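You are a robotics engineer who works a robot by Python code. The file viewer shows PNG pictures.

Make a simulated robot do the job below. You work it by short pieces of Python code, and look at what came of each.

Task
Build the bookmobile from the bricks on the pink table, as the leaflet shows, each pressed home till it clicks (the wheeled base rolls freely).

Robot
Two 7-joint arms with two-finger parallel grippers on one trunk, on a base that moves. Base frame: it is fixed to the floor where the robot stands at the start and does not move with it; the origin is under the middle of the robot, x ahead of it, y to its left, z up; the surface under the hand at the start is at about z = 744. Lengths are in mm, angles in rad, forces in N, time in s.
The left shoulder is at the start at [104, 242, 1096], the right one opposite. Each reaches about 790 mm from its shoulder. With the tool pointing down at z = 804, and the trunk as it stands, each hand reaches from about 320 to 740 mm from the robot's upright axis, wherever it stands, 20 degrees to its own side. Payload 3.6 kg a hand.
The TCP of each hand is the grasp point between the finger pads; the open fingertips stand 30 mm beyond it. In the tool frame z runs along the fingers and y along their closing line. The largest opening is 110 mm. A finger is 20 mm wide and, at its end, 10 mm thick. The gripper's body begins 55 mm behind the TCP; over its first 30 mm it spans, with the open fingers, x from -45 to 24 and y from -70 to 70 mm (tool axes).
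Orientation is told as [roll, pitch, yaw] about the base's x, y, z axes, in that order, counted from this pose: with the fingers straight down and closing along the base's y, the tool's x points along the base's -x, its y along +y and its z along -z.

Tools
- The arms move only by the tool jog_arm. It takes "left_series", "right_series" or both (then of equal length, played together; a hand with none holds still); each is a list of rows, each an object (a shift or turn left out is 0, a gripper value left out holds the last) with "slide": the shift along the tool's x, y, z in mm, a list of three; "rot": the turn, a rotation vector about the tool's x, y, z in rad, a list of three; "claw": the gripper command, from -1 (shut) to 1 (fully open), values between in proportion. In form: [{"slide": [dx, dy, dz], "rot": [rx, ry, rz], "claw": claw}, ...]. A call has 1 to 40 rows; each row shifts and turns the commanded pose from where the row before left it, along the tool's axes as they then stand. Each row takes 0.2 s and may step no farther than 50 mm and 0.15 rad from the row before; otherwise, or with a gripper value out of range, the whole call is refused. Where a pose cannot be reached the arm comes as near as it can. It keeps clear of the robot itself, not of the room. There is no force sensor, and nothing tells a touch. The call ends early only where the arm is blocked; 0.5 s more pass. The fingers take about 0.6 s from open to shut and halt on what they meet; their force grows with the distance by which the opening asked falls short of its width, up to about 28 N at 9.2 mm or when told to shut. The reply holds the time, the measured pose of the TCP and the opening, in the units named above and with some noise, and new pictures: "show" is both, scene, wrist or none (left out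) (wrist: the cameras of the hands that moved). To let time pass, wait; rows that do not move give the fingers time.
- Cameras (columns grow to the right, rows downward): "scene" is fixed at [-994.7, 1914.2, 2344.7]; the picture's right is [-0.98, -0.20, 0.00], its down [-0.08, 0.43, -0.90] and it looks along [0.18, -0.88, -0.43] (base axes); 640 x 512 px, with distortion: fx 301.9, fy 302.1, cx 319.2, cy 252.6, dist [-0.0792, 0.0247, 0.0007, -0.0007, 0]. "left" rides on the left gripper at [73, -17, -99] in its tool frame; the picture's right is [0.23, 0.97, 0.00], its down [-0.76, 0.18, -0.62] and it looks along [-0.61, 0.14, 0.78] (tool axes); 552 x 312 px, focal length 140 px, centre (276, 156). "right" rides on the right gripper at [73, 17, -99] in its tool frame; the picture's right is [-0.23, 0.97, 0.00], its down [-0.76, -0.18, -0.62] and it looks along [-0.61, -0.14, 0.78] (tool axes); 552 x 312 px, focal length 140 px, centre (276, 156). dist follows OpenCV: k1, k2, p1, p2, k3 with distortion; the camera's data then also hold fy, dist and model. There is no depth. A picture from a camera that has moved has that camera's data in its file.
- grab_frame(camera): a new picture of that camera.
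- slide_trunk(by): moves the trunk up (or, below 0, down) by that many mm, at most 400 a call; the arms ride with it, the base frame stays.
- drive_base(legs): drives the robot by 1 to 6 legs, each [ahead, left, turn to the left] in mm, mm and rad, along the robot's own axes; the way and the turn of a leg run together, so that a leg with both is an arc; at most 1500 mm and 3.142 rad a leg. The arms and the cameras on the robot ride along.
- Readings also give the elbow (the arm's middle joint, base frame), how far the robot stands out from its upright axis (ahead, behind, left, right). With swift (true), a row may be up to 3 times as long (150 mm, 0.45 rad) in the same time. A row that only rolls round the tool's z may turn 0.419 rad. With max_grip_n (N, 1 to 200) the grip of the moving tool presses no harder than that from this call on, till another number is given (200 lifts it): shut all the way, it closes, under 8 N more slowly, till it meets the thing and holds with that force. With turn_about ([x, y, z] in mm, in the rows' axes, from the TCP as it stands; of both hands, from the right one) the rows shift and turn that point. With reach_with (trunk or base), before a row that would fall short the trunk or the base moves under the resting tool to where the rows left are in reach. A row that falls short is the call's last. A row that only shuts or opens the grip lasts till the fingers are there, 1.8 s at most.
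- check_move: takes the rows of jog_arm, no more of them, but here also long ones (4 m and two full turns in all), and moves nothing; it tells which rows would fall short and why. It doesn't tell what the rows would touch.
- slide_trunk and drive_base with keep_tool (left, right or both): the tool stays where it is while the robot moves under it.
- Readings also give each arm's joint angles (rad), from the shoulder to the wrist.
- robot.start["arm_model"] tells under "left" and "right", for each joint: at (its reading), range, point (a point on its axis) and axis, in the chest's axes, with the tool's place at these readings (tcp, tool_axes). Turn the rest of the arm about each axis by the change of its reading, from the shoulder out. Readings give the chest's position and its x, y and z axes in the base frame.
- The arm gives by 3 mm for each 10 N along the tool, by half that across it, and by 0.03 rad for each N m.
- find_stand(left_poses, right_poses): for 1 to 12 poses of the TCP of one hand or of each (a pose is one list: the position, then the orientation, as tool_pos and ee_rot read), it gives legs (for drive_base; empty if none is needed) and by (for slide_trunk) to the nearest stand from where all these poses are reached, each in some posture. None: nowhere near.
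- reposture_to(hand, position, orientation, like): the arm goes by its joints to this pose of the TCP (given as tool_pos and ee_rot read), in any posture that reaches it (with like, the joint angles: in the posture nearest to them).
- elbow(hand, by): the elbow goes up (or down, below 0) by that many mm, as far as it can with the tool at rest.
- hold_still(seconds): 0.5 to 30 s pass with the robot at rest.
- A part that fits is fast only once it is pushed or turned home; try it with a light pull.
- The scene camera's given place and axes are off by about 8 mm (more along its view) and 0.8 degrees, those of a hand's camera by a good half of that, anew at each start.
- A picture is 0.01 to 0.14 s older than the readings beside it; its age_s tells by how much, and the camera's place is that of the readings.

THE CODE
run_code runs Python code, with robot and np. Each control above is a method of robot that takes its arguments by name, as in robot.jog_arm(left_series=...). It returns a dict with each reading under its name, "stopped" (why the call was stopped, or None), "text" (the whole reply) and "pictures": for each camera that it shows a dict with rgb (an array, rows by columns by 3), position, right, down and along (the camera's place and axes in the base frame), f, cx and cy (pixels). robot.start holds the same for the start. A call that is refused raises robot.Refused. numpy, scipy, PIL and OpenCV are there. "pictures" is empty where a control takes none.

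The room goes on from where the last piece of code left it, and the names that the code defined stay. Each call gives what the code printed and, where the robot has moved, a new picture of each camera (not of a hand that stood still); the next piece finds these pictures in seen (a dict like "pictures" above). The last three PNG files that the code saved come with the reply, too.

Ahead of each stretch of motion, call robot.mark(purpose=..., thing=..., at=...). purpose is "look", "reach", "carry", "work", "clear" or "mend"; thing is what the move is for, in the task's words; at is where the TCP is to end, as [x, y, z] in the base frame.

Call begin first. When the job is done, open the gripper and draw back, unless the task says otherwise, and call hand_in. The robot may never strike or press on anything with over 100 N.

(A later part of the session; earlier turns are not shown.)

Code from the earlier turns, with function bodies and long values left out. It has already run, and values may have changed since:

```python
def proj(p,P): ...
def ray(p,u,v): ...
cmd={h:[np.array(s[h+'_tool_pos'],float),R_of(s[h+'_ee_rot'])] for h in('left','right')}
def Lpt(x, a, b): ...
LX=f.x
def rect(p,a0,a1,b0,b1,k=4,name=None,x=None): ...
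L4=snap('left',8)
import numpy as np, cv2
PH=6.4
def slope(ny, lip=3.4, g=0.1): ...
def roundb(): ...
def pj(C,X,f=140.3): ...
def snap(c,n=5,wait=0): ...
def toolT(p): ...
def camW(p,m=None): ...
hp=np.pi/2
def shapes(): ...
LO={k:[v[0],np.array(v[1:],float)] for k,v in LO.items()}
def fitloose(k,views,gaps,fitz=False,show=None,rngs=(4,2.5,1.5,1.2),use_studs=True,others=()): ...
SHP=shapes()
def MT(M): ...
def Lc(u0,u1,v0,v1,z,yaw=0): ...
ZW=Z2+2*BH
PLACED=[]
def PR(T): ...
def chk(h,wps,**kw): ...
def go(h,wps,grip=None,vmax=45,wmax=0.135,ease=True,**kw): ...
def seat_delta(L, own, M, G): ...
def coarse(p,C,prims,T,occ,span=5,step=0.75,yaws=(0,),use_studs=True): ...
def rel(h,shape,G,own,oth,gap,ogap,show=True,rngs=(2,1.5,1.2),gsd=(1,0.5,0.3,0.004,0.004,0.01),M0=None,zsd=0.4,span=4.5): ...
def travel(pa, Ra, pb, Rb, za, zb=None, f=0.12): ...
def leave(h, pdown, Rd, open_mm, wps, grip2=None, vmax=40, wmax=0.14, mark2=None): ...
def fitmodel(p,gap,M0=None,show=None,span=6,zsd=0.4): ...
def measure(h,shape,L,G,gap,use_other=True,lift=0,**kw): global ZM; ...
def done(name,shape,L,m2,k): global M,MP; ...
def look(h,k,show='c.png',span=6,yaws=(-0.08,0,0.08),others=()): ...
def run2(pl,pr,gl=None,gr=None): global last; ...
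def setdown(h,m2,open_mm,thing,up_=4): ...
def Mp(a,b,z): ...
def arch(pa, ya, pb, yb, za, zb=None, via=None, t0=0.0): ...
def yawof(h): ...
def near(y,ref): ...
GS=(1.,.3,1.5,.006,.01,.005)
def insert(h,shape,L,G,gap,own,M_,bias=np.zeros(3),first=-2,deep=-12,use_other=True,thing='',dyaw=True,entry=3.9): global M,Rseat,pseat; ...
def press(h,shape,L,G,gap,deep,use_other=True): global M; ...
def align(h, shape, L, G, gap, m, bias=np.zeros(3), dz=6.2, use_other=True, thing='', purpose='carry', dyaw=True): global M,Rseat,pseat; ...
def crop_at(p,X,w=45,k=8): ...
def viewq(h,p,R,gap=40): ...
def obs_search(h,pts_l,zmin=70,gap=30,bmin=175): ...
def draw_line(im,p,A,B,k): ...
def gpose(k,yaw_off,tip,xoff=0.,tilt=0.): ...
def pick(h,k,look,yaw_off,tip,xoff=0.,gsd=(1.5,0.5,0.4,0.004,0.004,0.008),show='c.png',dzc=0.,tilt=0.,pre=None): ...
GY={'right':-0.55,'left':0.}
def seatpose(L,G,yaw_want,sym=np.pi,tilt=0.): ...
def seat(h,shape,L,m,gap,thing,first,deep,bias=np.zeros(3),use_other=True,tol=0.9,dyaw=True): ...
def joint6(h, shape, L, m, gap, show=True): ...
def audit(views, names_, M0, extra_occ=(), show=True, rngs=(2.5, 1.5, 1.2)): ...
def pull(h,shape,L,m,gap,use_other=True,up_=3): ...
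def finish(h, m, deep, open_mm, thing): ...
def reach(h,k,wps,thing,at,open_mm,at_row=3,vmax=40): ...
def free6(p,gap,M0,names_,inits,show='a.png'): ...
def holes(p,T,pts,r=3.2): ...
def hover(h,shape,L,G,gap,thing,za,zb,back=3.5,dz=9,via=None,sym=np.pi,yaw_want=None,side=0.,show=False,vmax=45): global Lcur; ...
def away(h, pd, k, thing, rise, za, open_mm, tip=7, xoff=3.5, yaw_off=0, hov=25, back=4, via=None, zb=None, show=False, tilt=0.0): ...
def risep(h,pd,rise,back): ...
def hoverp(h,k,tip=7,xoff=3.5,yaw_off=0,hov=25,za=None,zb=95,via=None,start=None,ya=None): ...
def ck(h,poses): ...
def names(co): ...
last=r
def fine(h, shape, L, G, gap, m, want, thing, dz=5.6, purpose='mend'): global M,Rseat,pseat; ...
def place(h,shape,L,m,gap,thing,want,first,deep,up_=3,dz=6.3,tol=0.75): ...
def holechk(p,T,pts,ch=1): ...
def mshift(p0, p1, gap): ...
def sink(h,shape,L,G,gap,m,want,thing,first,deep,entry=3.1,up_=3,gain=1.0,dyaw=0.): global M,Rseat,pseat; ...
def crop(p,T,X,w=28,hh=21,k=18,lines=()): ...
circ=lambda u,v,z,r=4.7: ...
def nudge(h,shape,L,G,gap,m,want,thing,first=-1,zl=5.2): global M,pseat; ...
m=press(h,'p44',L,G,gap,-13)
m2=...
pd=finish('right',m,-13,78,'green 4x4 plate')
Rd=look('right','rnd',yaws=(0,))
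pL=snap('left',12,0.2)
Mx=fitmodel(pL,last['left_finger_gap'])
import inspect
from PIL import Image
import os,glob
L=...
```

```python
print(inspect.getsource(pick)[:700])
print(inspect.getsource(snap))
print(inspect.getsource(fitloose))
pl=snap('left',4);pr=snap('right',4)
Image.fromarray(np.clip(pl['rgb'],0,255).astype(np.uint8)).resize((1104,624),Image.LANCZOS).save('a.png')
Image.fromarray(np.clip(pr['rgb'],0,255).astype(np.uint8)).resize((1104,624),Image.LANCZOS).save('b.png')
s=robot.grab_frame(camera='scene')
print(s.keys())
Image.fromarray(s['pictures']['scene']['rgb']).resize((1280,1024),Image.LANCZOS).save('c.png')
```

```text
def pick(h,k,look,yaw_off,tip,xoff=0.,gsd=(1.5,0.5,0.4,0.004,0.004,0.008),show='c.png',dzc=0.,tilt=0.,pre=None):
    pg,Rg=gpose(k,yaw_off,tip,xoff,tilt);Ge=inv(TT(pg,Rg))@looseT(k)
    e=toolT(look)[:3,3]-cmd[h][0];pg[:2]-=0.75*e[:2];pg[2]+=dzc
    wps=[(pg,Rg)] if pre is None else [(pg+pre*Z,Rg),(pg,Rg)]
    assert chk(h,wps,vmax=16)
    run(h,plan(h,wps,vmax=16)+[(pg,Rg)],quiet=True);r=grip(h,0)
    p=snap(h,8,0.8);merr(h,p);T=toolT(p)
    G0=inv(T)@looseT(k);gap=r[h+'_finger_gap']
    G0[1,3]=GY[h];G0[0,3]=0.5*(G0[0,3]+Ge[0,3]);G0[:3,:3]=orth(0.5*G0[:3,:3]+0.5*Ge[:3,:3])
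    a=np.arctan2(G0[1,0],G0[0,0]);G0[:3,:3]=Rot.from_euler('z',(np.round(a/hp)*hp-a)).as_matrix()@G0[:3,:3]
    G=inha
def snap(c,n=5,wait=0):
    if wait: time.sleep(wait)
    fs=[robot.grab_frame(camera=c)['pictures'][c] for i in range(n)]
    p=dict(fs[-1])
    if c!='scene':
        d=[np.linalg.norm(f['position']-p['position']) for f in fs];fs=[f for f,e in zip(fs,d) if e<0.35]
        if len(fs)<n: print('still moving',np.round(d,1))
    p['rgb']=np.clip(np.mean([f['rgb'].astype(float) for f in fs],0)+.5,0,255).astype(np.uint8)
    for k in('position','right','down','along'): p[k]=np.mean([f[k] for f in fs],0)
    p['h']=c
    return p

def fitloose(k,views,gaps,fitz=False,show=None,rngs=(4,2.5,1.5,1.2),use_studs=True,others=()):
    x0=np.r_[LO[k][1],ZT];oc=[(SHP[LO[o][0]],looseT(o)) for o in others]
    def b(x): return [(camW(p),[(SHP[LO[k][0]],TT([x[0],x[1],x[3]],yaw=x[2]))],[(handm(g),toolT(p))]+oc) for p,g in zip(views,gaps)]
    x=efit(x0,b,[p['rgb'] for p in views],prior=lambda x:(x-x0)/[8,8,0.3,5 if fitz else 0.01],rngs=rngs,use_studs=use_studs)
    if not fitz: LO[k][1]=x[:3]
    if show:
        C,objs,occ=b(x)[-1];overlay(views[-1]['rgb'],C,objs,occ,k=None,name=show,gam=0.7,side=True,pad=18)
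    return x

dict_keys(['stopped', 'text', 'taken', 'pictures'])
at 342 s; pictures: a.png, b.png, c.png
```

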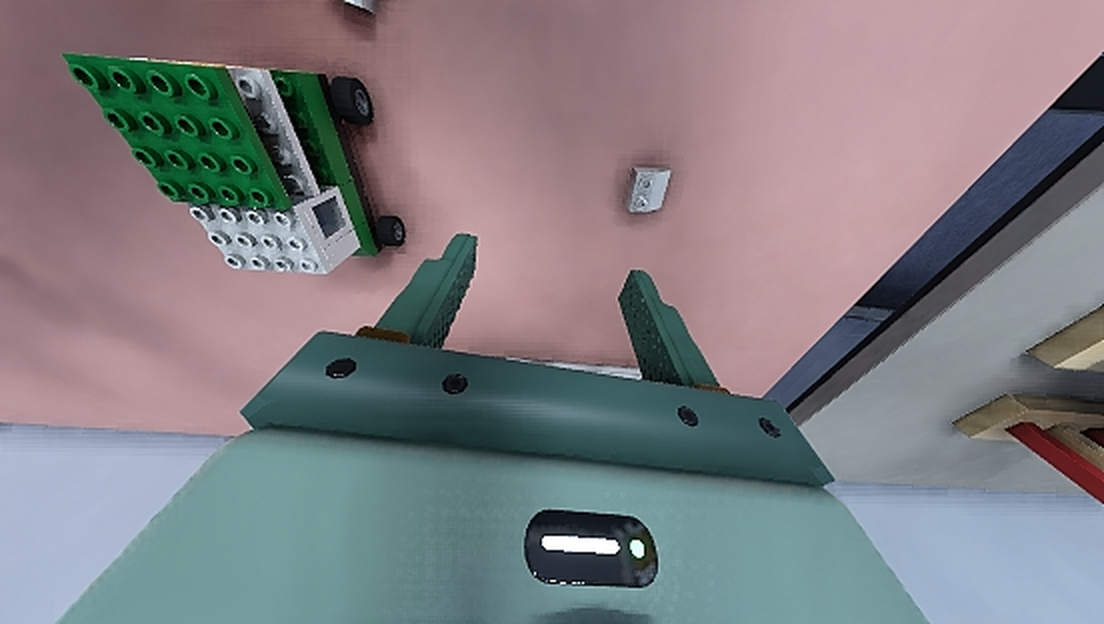

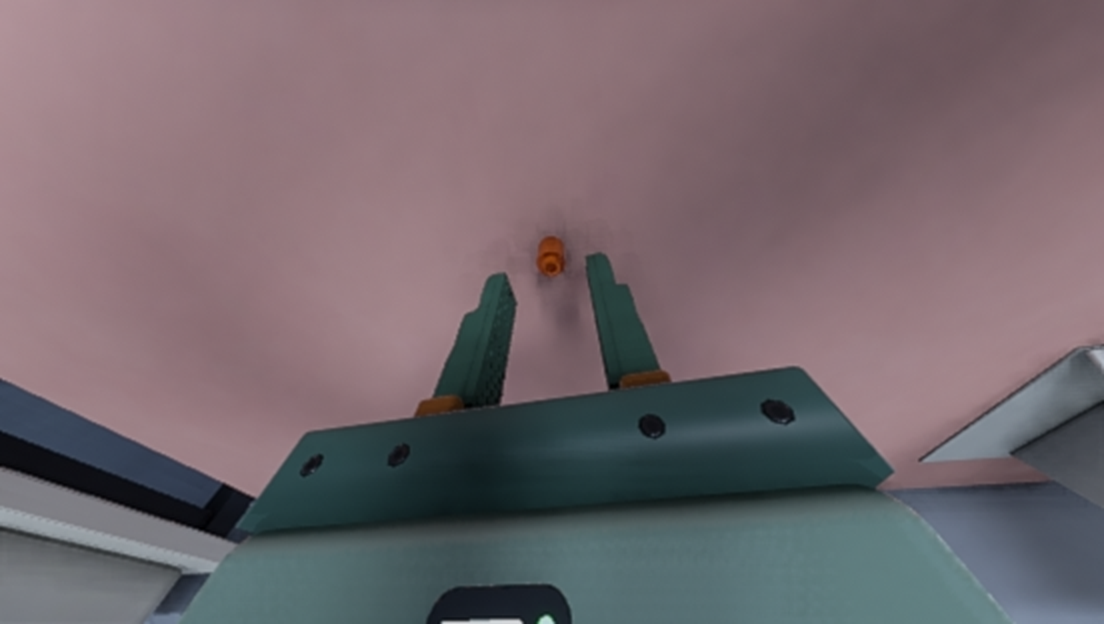

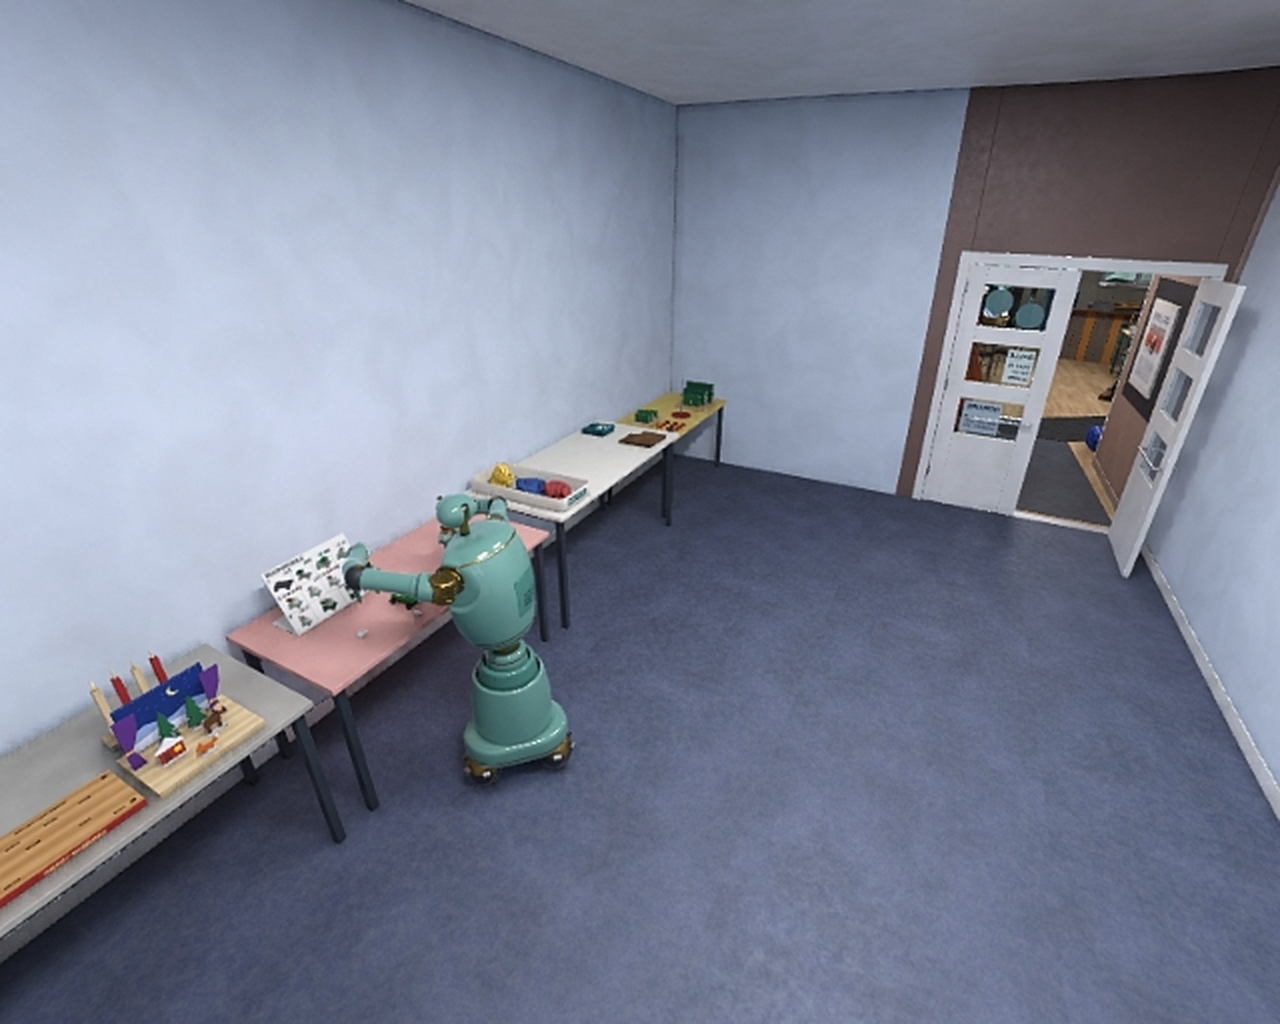

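```python
LO['rnd'][1][2]=-0.2
h='right'
print('err',(toolT(Rd)[:3,3]-cmd[h][0]).round(2))
robot.mark(purpose='reach',thing='orange round brick',at=gpose('rnd',0,9,0)[0].tolist())
Gr,gapr,pr_=pick('right','rnd',Rd,0,9,0,dzc=2.0)
print(Gr.round(3),gapr)
```

```text
err [ 2.3  -0.28 -2.42]
right [477.4, -523.7, 781.1] [0.002, 0.003, -0.199] gap 14.5 err [ 2.5  1.9 -2. ] [0.003 0.003 0.001]
 cam-derived tool [ 476.89 -524.23  782.27] [ 0.0016  0.0014 -0.1992] vs cmd [ 2.    1.34 -0.79] [0.0018 0.0011 0.0008]
fit [-0.251, 0.102, 0.012, 0.0, 0.0, 0.0] 
 sd [0.377, 0.355, 0.39, 0.004, 0.004, 0.008] 
 n,med [(46, 0.25)]
in hand [-0.3  -0.45 40.22]
[[-1.    -0.     0.001 -0.298]
 [-0.     1.     0.001 -0.448]
 [-0.001  0.001 -1.    40.221]
 [ 0.     0.     0.     1.   ]] 14.5
at 344 s; pictures: scene, right, c.png
```

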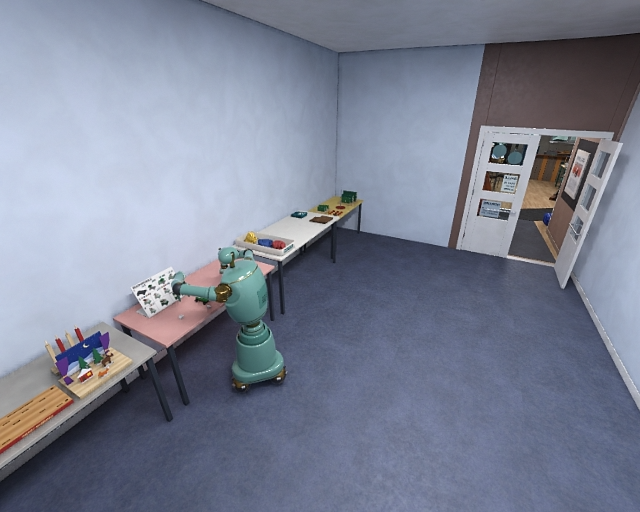

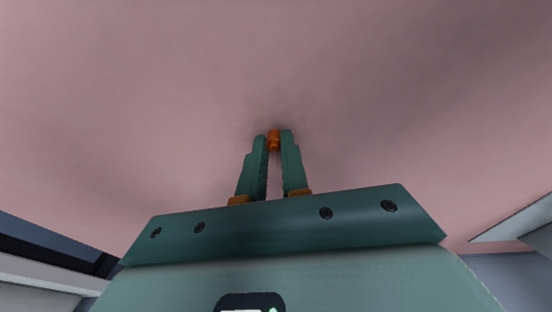

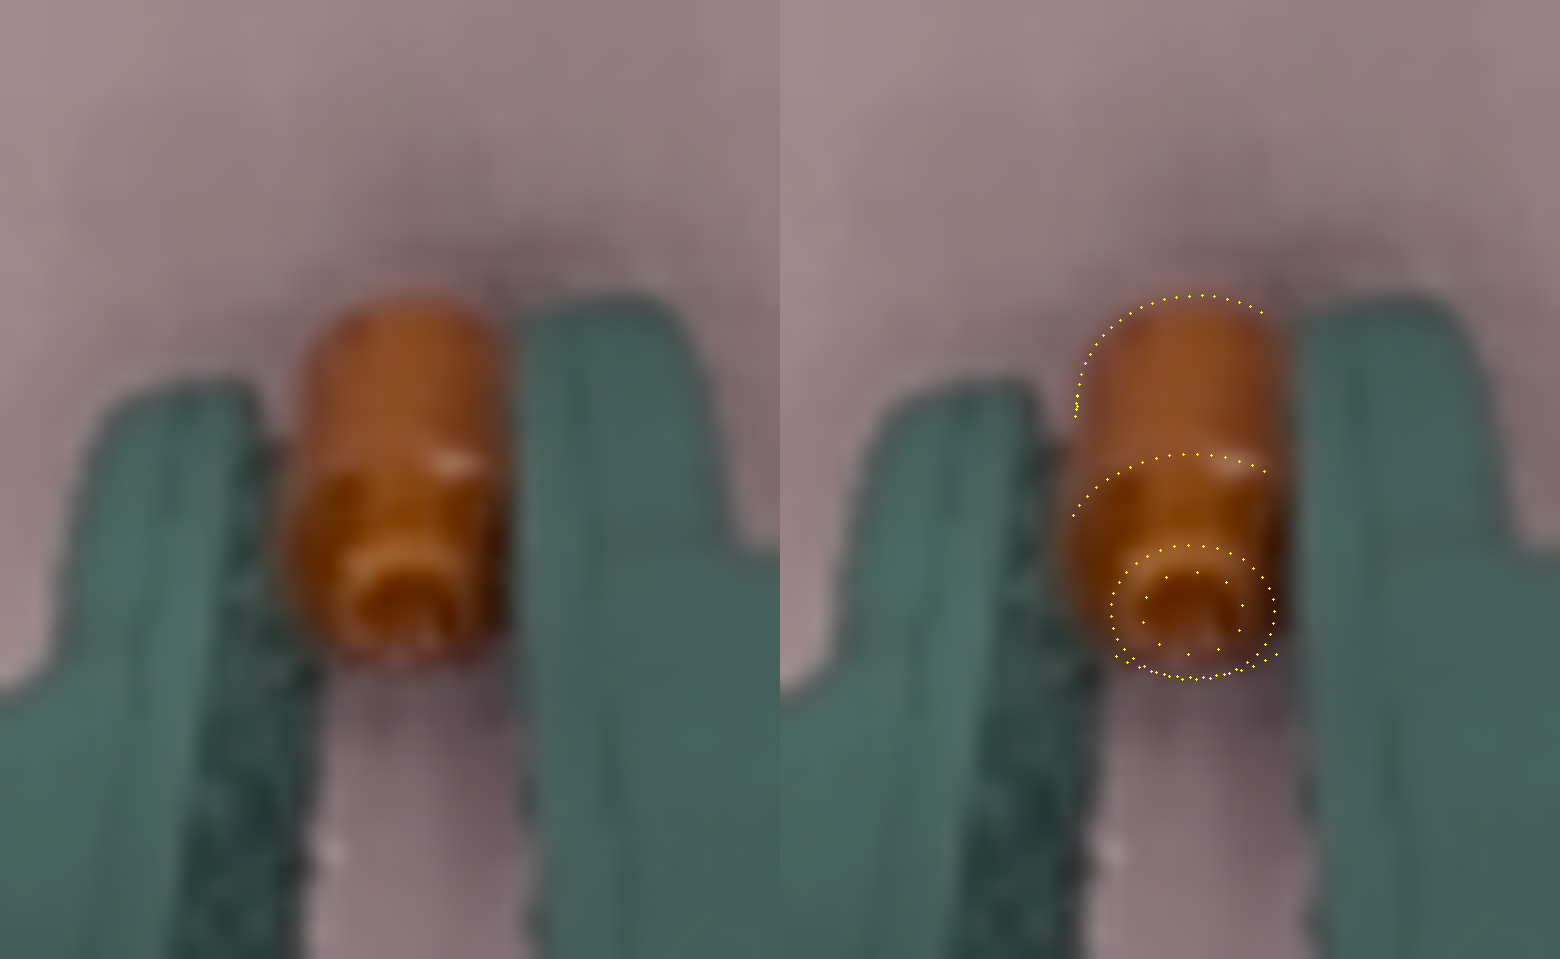

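```python
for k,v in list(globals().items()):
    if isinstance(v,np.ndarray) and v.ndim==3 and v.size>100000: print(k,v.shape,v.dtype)
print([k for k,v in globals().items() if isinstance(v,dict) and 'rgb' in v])
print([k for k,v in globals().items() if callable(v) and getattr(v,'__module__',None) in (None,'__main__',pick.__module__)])
Lr=Lc(5,6,1,2,ZW+PH)
Lr=hover('right','rnd',Lr,Gr,gapr,'orange round brick',95,165,back=0,dz=10,sym=hp,show=True)
```

```text
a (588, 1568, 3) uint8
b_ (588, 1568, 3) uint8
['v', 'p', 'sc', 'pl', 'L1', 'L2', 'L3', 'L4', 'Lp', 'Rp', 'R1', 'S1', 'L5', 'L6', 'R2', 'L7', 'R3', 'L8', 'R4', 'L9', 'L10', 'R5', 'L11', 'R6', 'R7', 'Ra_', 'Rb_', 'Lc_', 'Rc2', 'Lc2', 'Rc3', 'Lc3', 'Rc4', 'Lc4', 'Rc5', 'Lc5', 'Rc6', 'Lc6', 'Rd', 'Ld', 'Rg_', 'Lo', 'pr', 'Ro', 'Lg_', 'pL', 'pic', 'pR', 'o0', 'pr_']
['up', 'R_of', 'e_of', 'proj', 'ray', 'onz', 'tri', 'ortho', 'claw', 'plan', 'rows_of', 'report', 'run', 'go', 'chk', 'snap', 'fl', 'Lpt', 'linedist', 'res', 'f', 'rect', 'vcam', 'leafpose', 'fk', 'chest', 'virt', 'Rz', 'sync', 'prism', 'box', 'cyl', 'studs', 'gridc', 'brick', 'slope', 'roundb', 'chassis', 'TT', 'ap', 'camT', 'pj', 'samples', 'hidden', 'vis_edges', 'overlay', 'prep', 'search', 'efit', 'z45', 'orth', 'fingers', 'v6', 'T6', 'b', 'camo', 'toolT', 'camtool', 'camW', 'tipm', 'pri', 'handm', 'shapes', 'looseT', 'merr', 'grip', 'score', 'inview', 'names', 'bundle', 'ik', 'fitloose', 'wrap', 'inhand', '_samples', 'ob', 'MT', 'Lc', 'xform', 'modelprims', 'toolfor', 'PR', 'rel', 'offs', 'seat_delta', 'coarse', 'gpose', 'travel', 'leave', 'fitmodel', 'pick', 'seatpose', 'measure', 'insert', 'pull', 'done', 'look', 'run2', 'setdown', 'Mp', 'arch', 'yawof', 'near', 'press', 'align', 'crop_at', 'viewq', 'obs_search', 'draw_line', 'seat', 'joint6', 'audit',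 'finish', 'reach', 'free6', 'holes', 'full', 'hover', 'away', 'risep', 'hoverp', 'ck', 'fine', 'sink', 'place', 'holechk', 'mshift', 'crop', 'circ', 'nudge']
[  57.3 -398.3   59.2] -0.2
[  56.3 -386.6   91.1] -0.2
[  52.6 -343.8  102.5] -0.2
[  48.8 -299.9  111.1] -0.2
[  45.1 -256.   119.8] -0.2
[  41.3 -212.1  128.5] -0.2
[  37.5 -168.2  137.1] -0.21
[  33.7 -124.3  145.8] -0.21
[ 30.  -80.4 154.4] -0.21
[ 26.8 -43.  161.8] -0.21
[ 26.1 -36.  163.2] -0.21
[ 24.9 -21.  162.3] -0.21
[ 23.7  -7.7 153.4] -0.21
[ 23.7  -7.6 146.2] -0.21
at 344 s; pictures: scene
```

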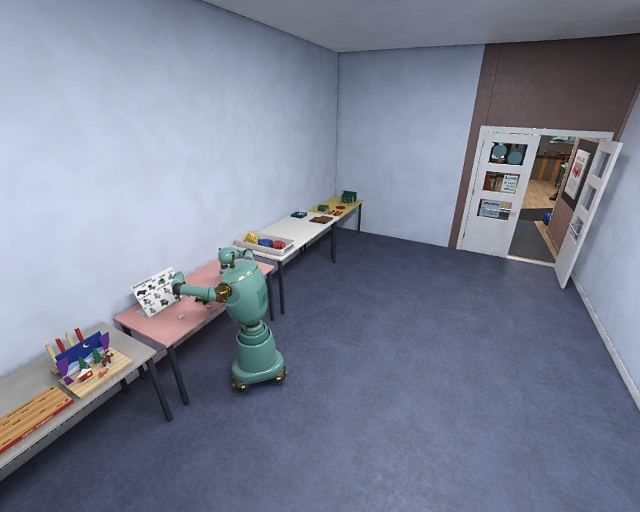

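```python
ims=[]
for k in ['L1','L2','L3','L4','Lp','Rp','R1','S1','L5']:
    q=globals()[k];im=Image.fromarray(q['rgb']).resize((552,312));ims.append(np.array(im));print(k,q['position'].round(0),q['along'].round(2))
Image.fromarray(np.vstack([np.hstack(ims[i:i+3]) for i in(0,3,6)])).save('a.png')
```

```text
L1 [ 635.   48. 1028.] [ 0.98 -0.11 -0.19]
L2 [734.  15. 958.] [ 0.89 -0.23  0.4 ]
L3 [693.  28. 881.] [ 0.89 -0.23  0.4 ]
L4 [654.  37. 834.] [ 0.95 -0.25  0.2 ]
Lp [ 421. -147.  932.] [ 0.63 -0.01 -0.78]
Rp [ 393. -575.  902.] [ 0.61 -0.1  -0.78]
R1 [ 370. -201. 1195.] [ 0.61 -0.14 -0.78]
S1 [-995. 1914. 2345.] [ 0.18 -0.88 -0.43]
L5 [651. 192. 983.] [-0.03 -0.62 -0.78]
at 344 s; pictures: a.png
```

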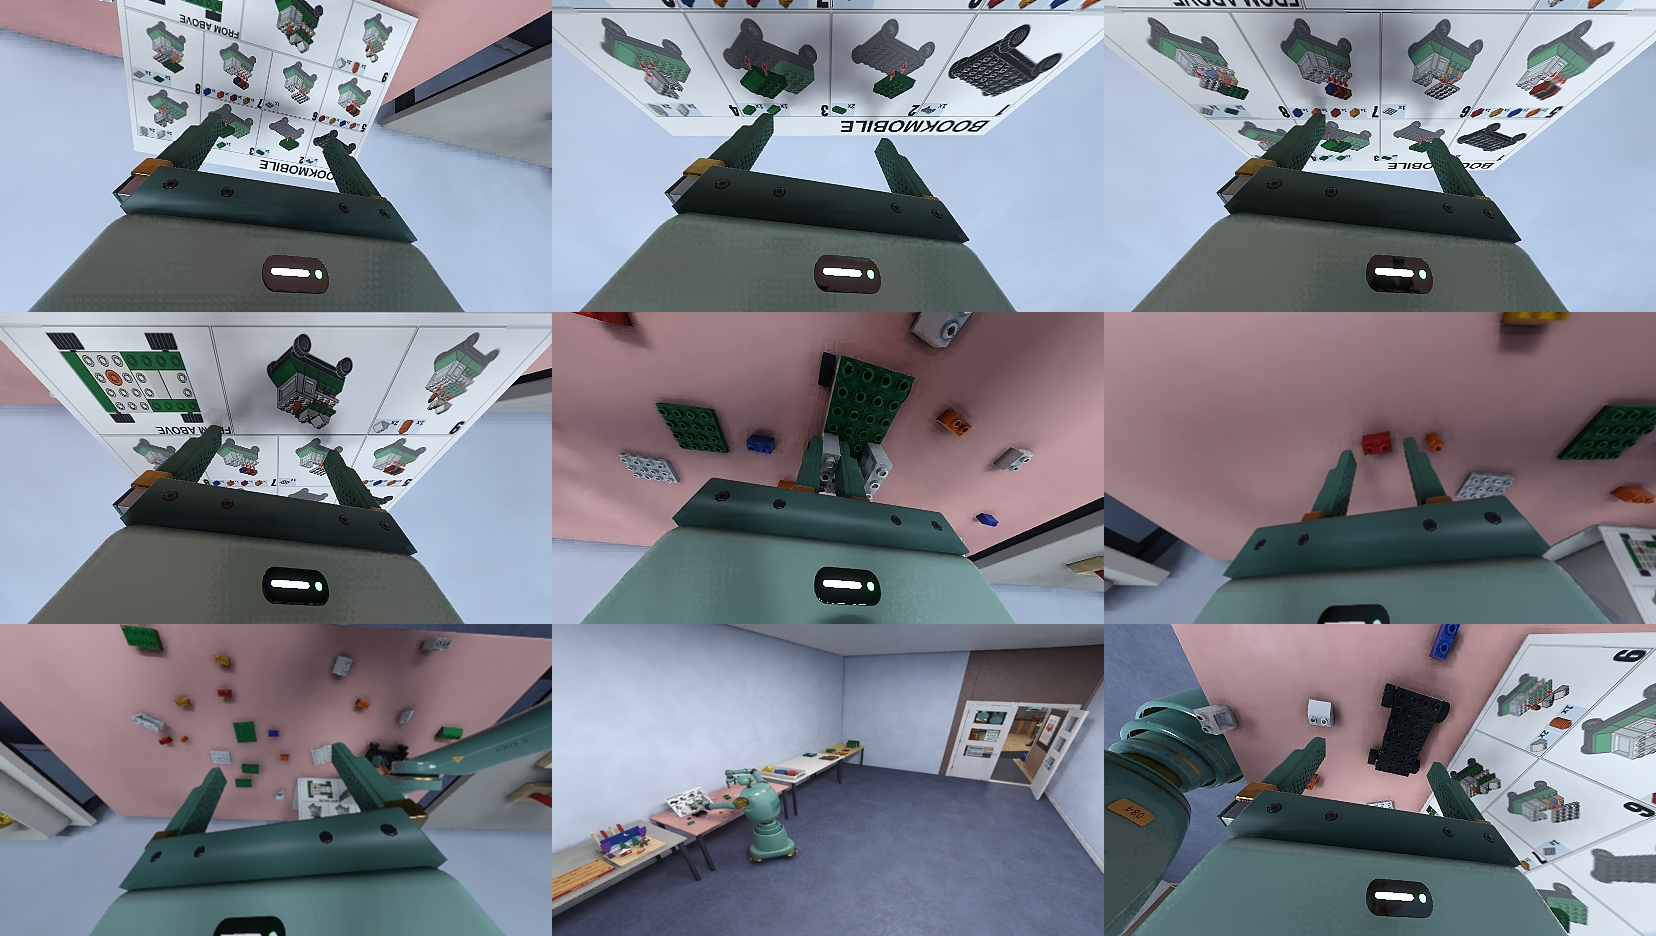

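```python
print(LX)
o=Lpt(LX,0,0);ex=Lpt(LX,1,0)-o;ey=Lpt(LX,0,1)-o;n=np.cross(ex,ey)
for uv in[(30,20),(520,20),(120,120),(430,120)]:
    d=ray(L4,*uv);hit=L4['position']+d*((o-L4['position'])@n)/(d@n);print(uv,((hit-o)@ex).round(),((hit-o)@ey).round())
rect(L4,0,420,0,110,k=4,name='a.png')
rect(L4,270,420,0,105,k=9,name='b.png')
rect(L4,0,270,0,105,k=6,name='c.png');
```

```text
[824.2324 211.9973 748.2928  -0.2619   1.0538 421.5143 301.1525]
(30, 20) 398.0 9.0
(520, 20) 31.0 9.0
(120, 120) 390.0 90.0
(430, 120) 39.0 90.0
at 344 s; pictures: a.png, b.png, c.png
```

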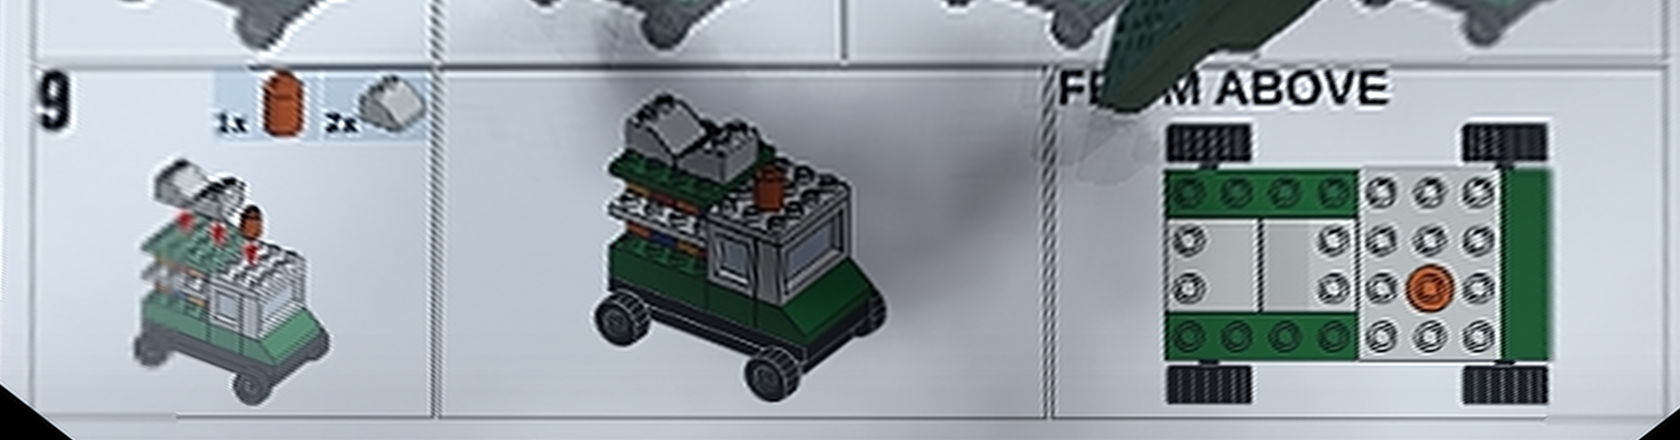

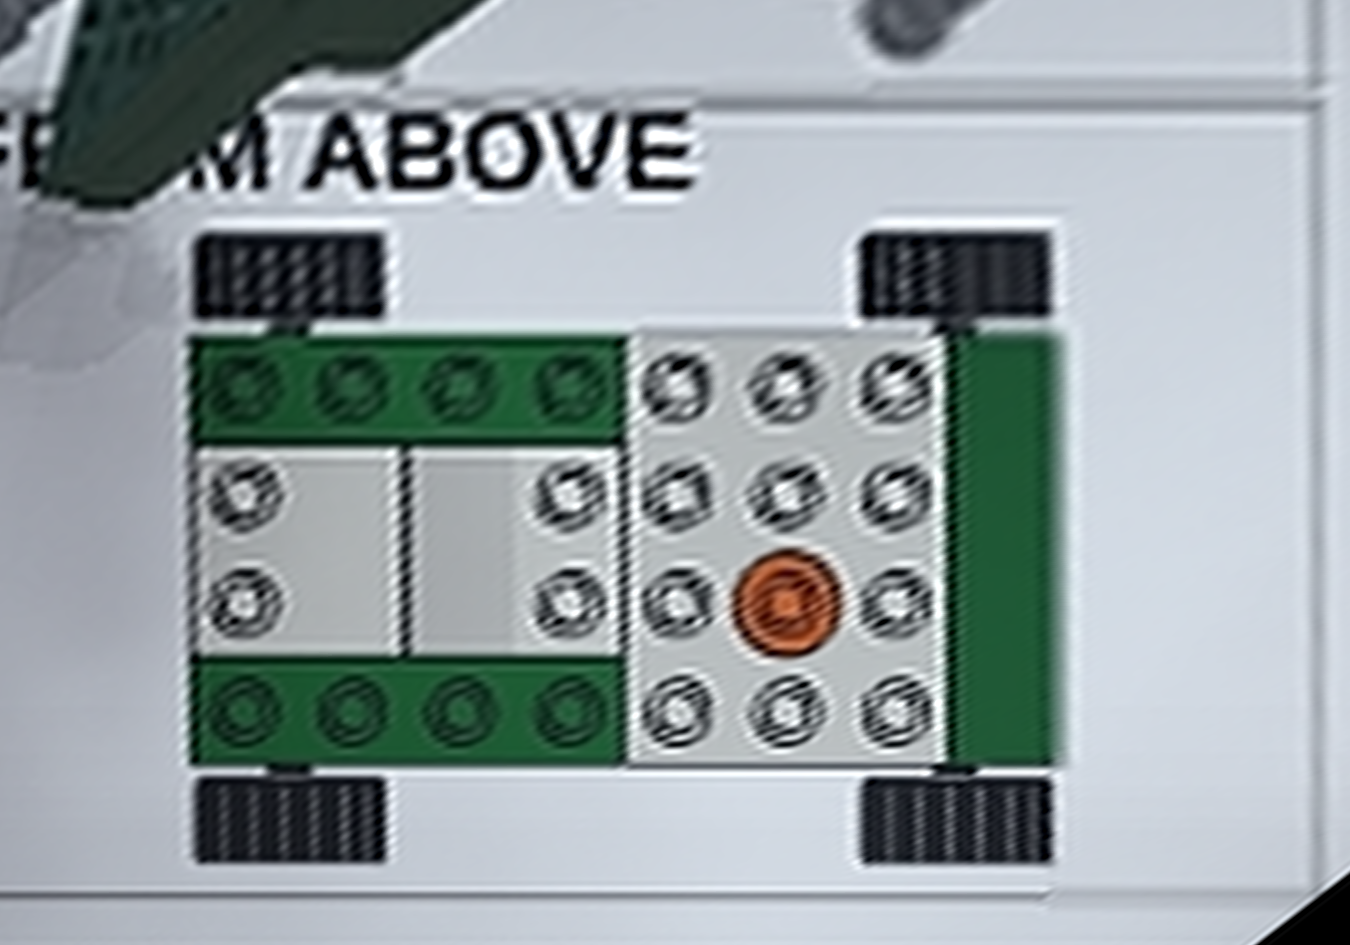

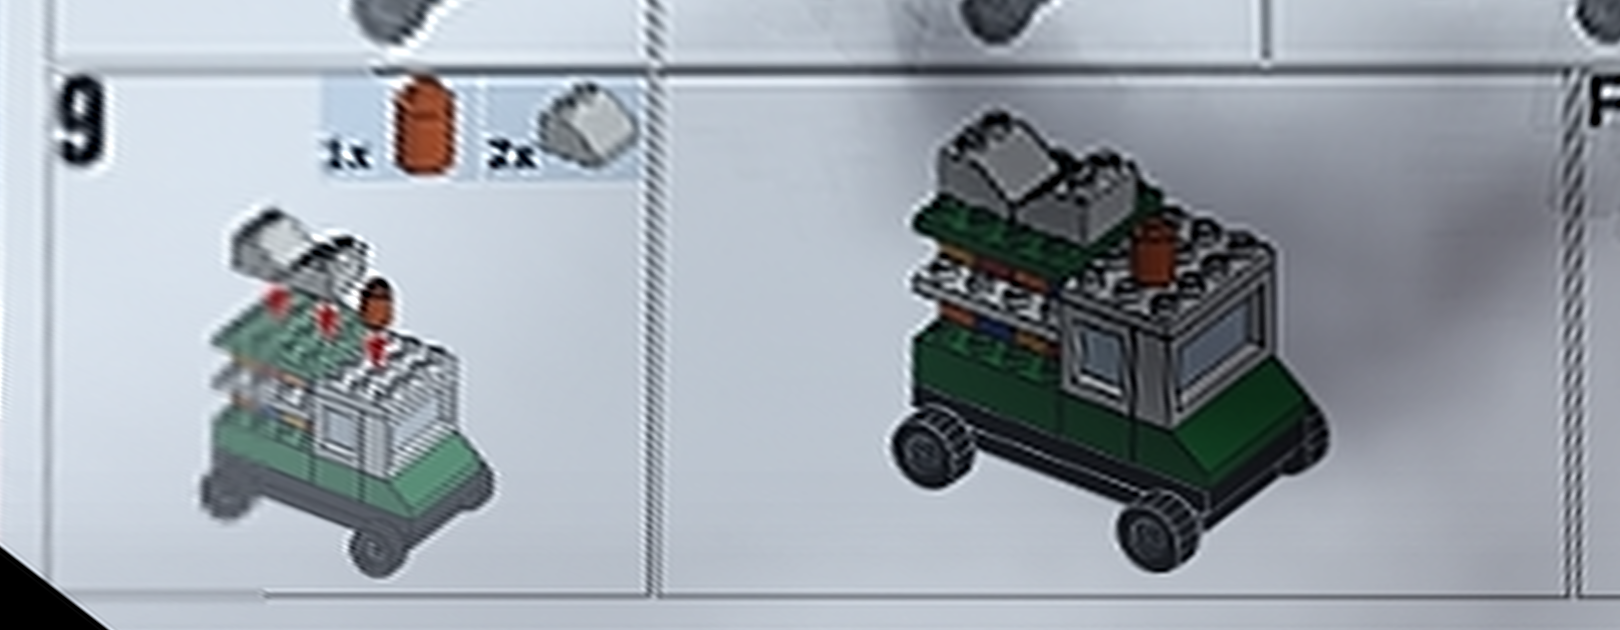

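```python
Lr=hover('right','rnd',Lc(5,6,1,2,ZW+PH),Gr,gapr,'orange round brick',97,167,back=0,dz=11,sym=hp)
m=measure('right','rnd',Lr,Gr,gapr,gsd=(.7,.3,.5,.004,.006,.004))
print(Lr.round(2),m['M'])
```

```text
right [523.2, -136.6, 888.4] [0.0, 0.002, -0.208] gap 14.5 err [-0.4 -0.2 -0.6] [0.    0.002 0.002]
 cam-derived tool [ 523.85 -137.16  887.87] [ 0.002   0.0027 -0.2095] vs cmd [ 0.27 -0.75 -1.15] [0.0025 0.0022 0.0007]
dG [ 0.513 -0.065 -0.065 -0.    -0.001 -0.   ] dM [-1.229 -0.472 -0.762 -0.009] other [-0.68   1.078 -1.251 -0.002  0.002 -0.006]
brick vs seat: xyz [ 0.98  0.29 10.68] rot [0.0013 0.0012 0.0101]
[[ 1.  0.  0. 24.]
 [ 0.  1.  0. -8.]
 [ 0.  0.  1. 96.]
 [ 0.  0.  0.  1.]] [ 500.7511 -124.5496  741.0381   -0.2196]
at 347 s; pictures: scene, right, a.png, b.png
```

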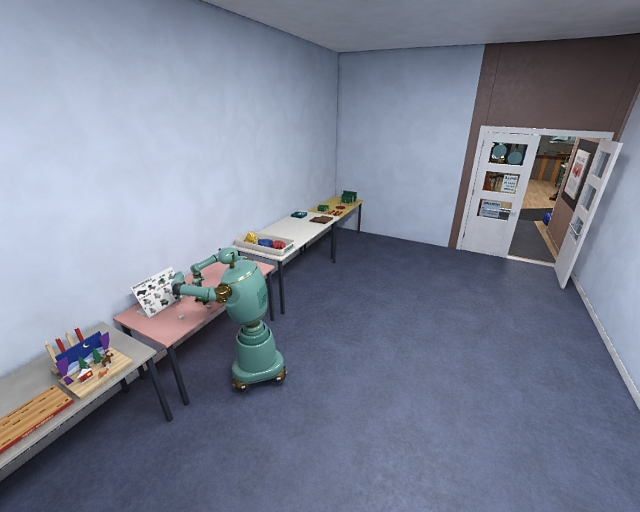

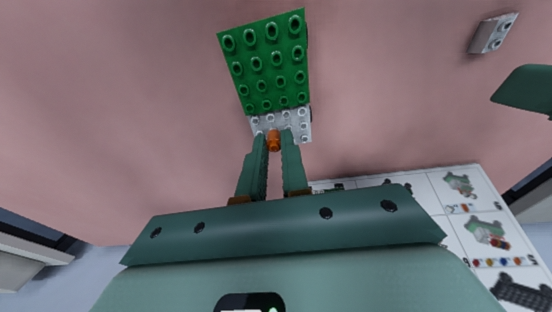

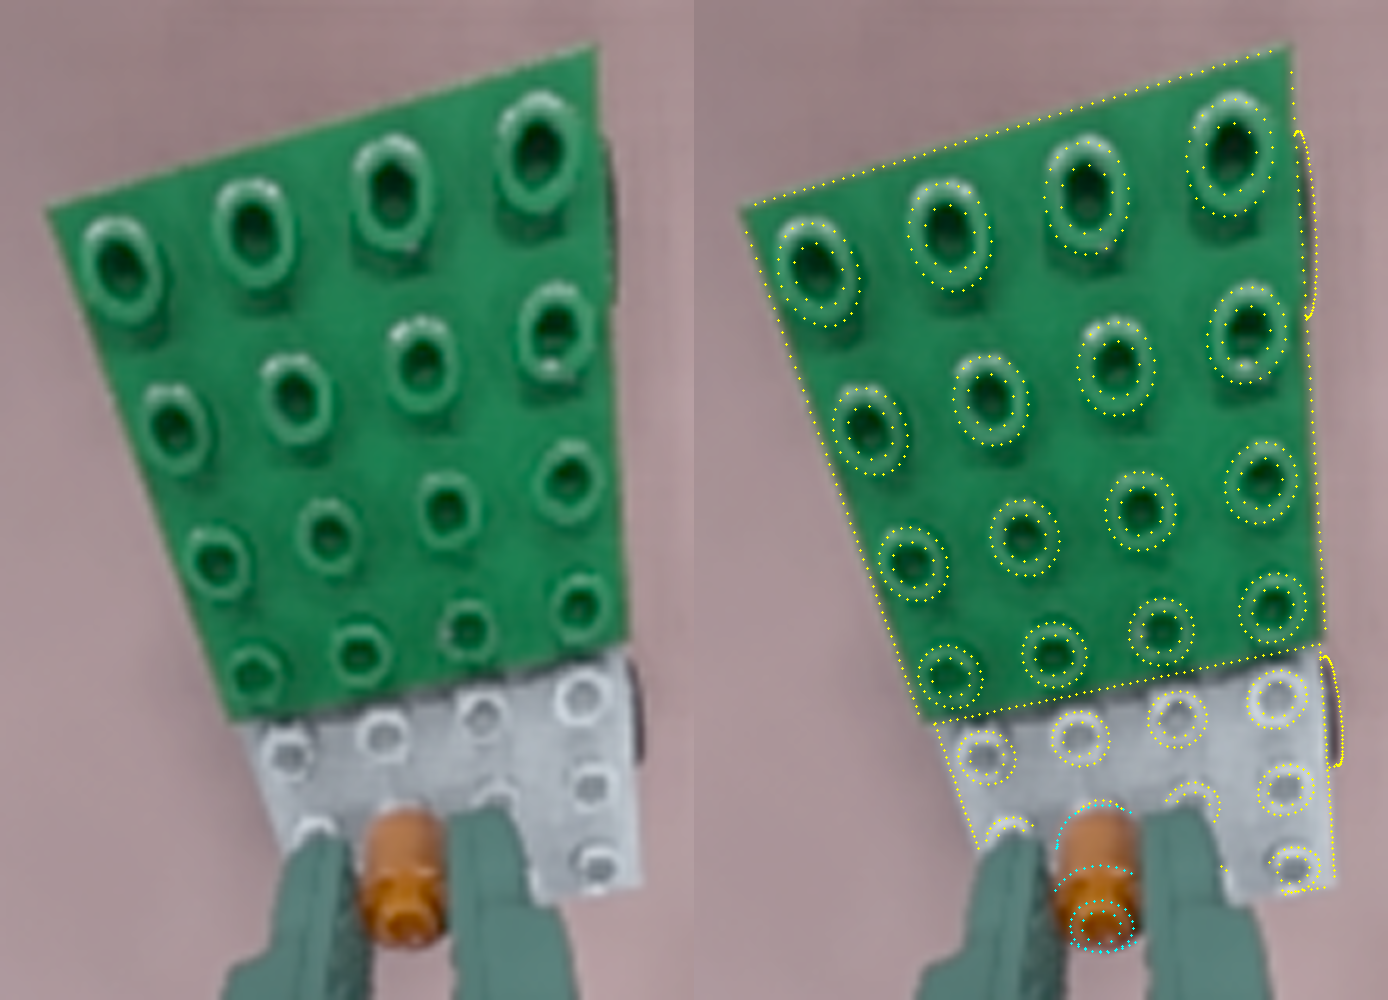

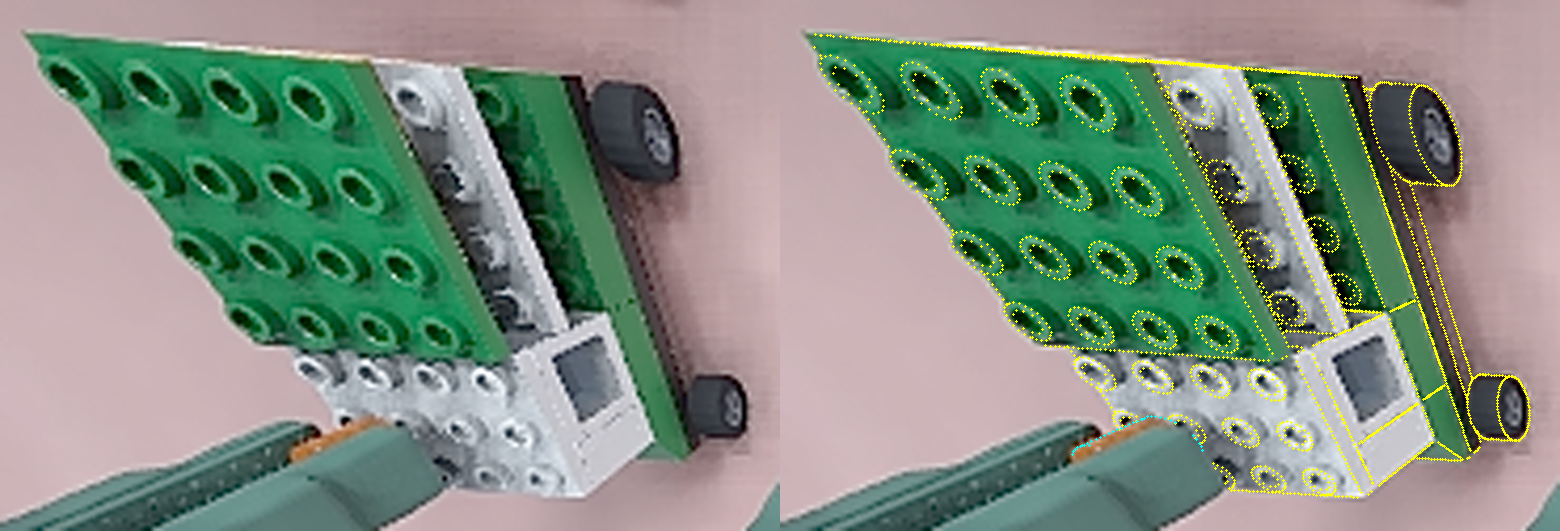

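```python
Um=MT(m['M'])[:3,0];Vm=MT(m['M'])[:3,1]
Gr=m['G']
m=align('right','rnd',Lr,Gr,gapr,m,bias=0.5*Um+0.1*Vm,dz=6.0,thing='orange round brick',dyaw=False)
print(m['M'],m['G'][:3,3])
# large crops of brick from both views
def big(p,T,name,half=22,k=22,gam=0.7):
    uv=pj(camW(p),p['h'],T[None]) if False else proj(p,T[None])[0]
    x0,y0=int(uv[0])-half,int(uv[1])-half
    im=p['rgb'][max(y0,0):y0+2*half,max(x0,0):x0+2*half]
    im=(255*(im/255.)**gam).astype(np.uint8)
    return cv2.resize(im,None,fx=k,fy=k,interpolation=cv2.INTER_CUBIC)
c=(toolT(m['own'])@m['G'])[:3,3]+[0,0,8]
a_=big(m['own'],c,'',k=16);b_=big(m['oth'],c,'',k=16)
Image.fromarray(np.hstack([a_,b_])).save('c.png')
```

```text
cam-derived tool [ 523.81 -137.25  884.74] [ 0.0004  0.0021 -0.2083] vs cmd [ 0.74 -0.76  0.4 ] [0.0008 0.0019 0.0019]
dG [ 0.128 -0.094 -0.093 -0.    -0.    -0.   ] dM [ 0.501  0.054 -0.391  0.002] other [-0.144  1.183 -0.926 -0.002  0.001 -0.004]
brick vs seat: xyz [ 0.38 -0.18  7.27] rot [-0.0002  0.0001  0.0095]
[ 501.2525 -124.4955  741.4089   -0.2179] [ 0.3319 -0.6056 40.063 ]
at 348 s; pictures: scene, right, a.png, b.png, c.png
```

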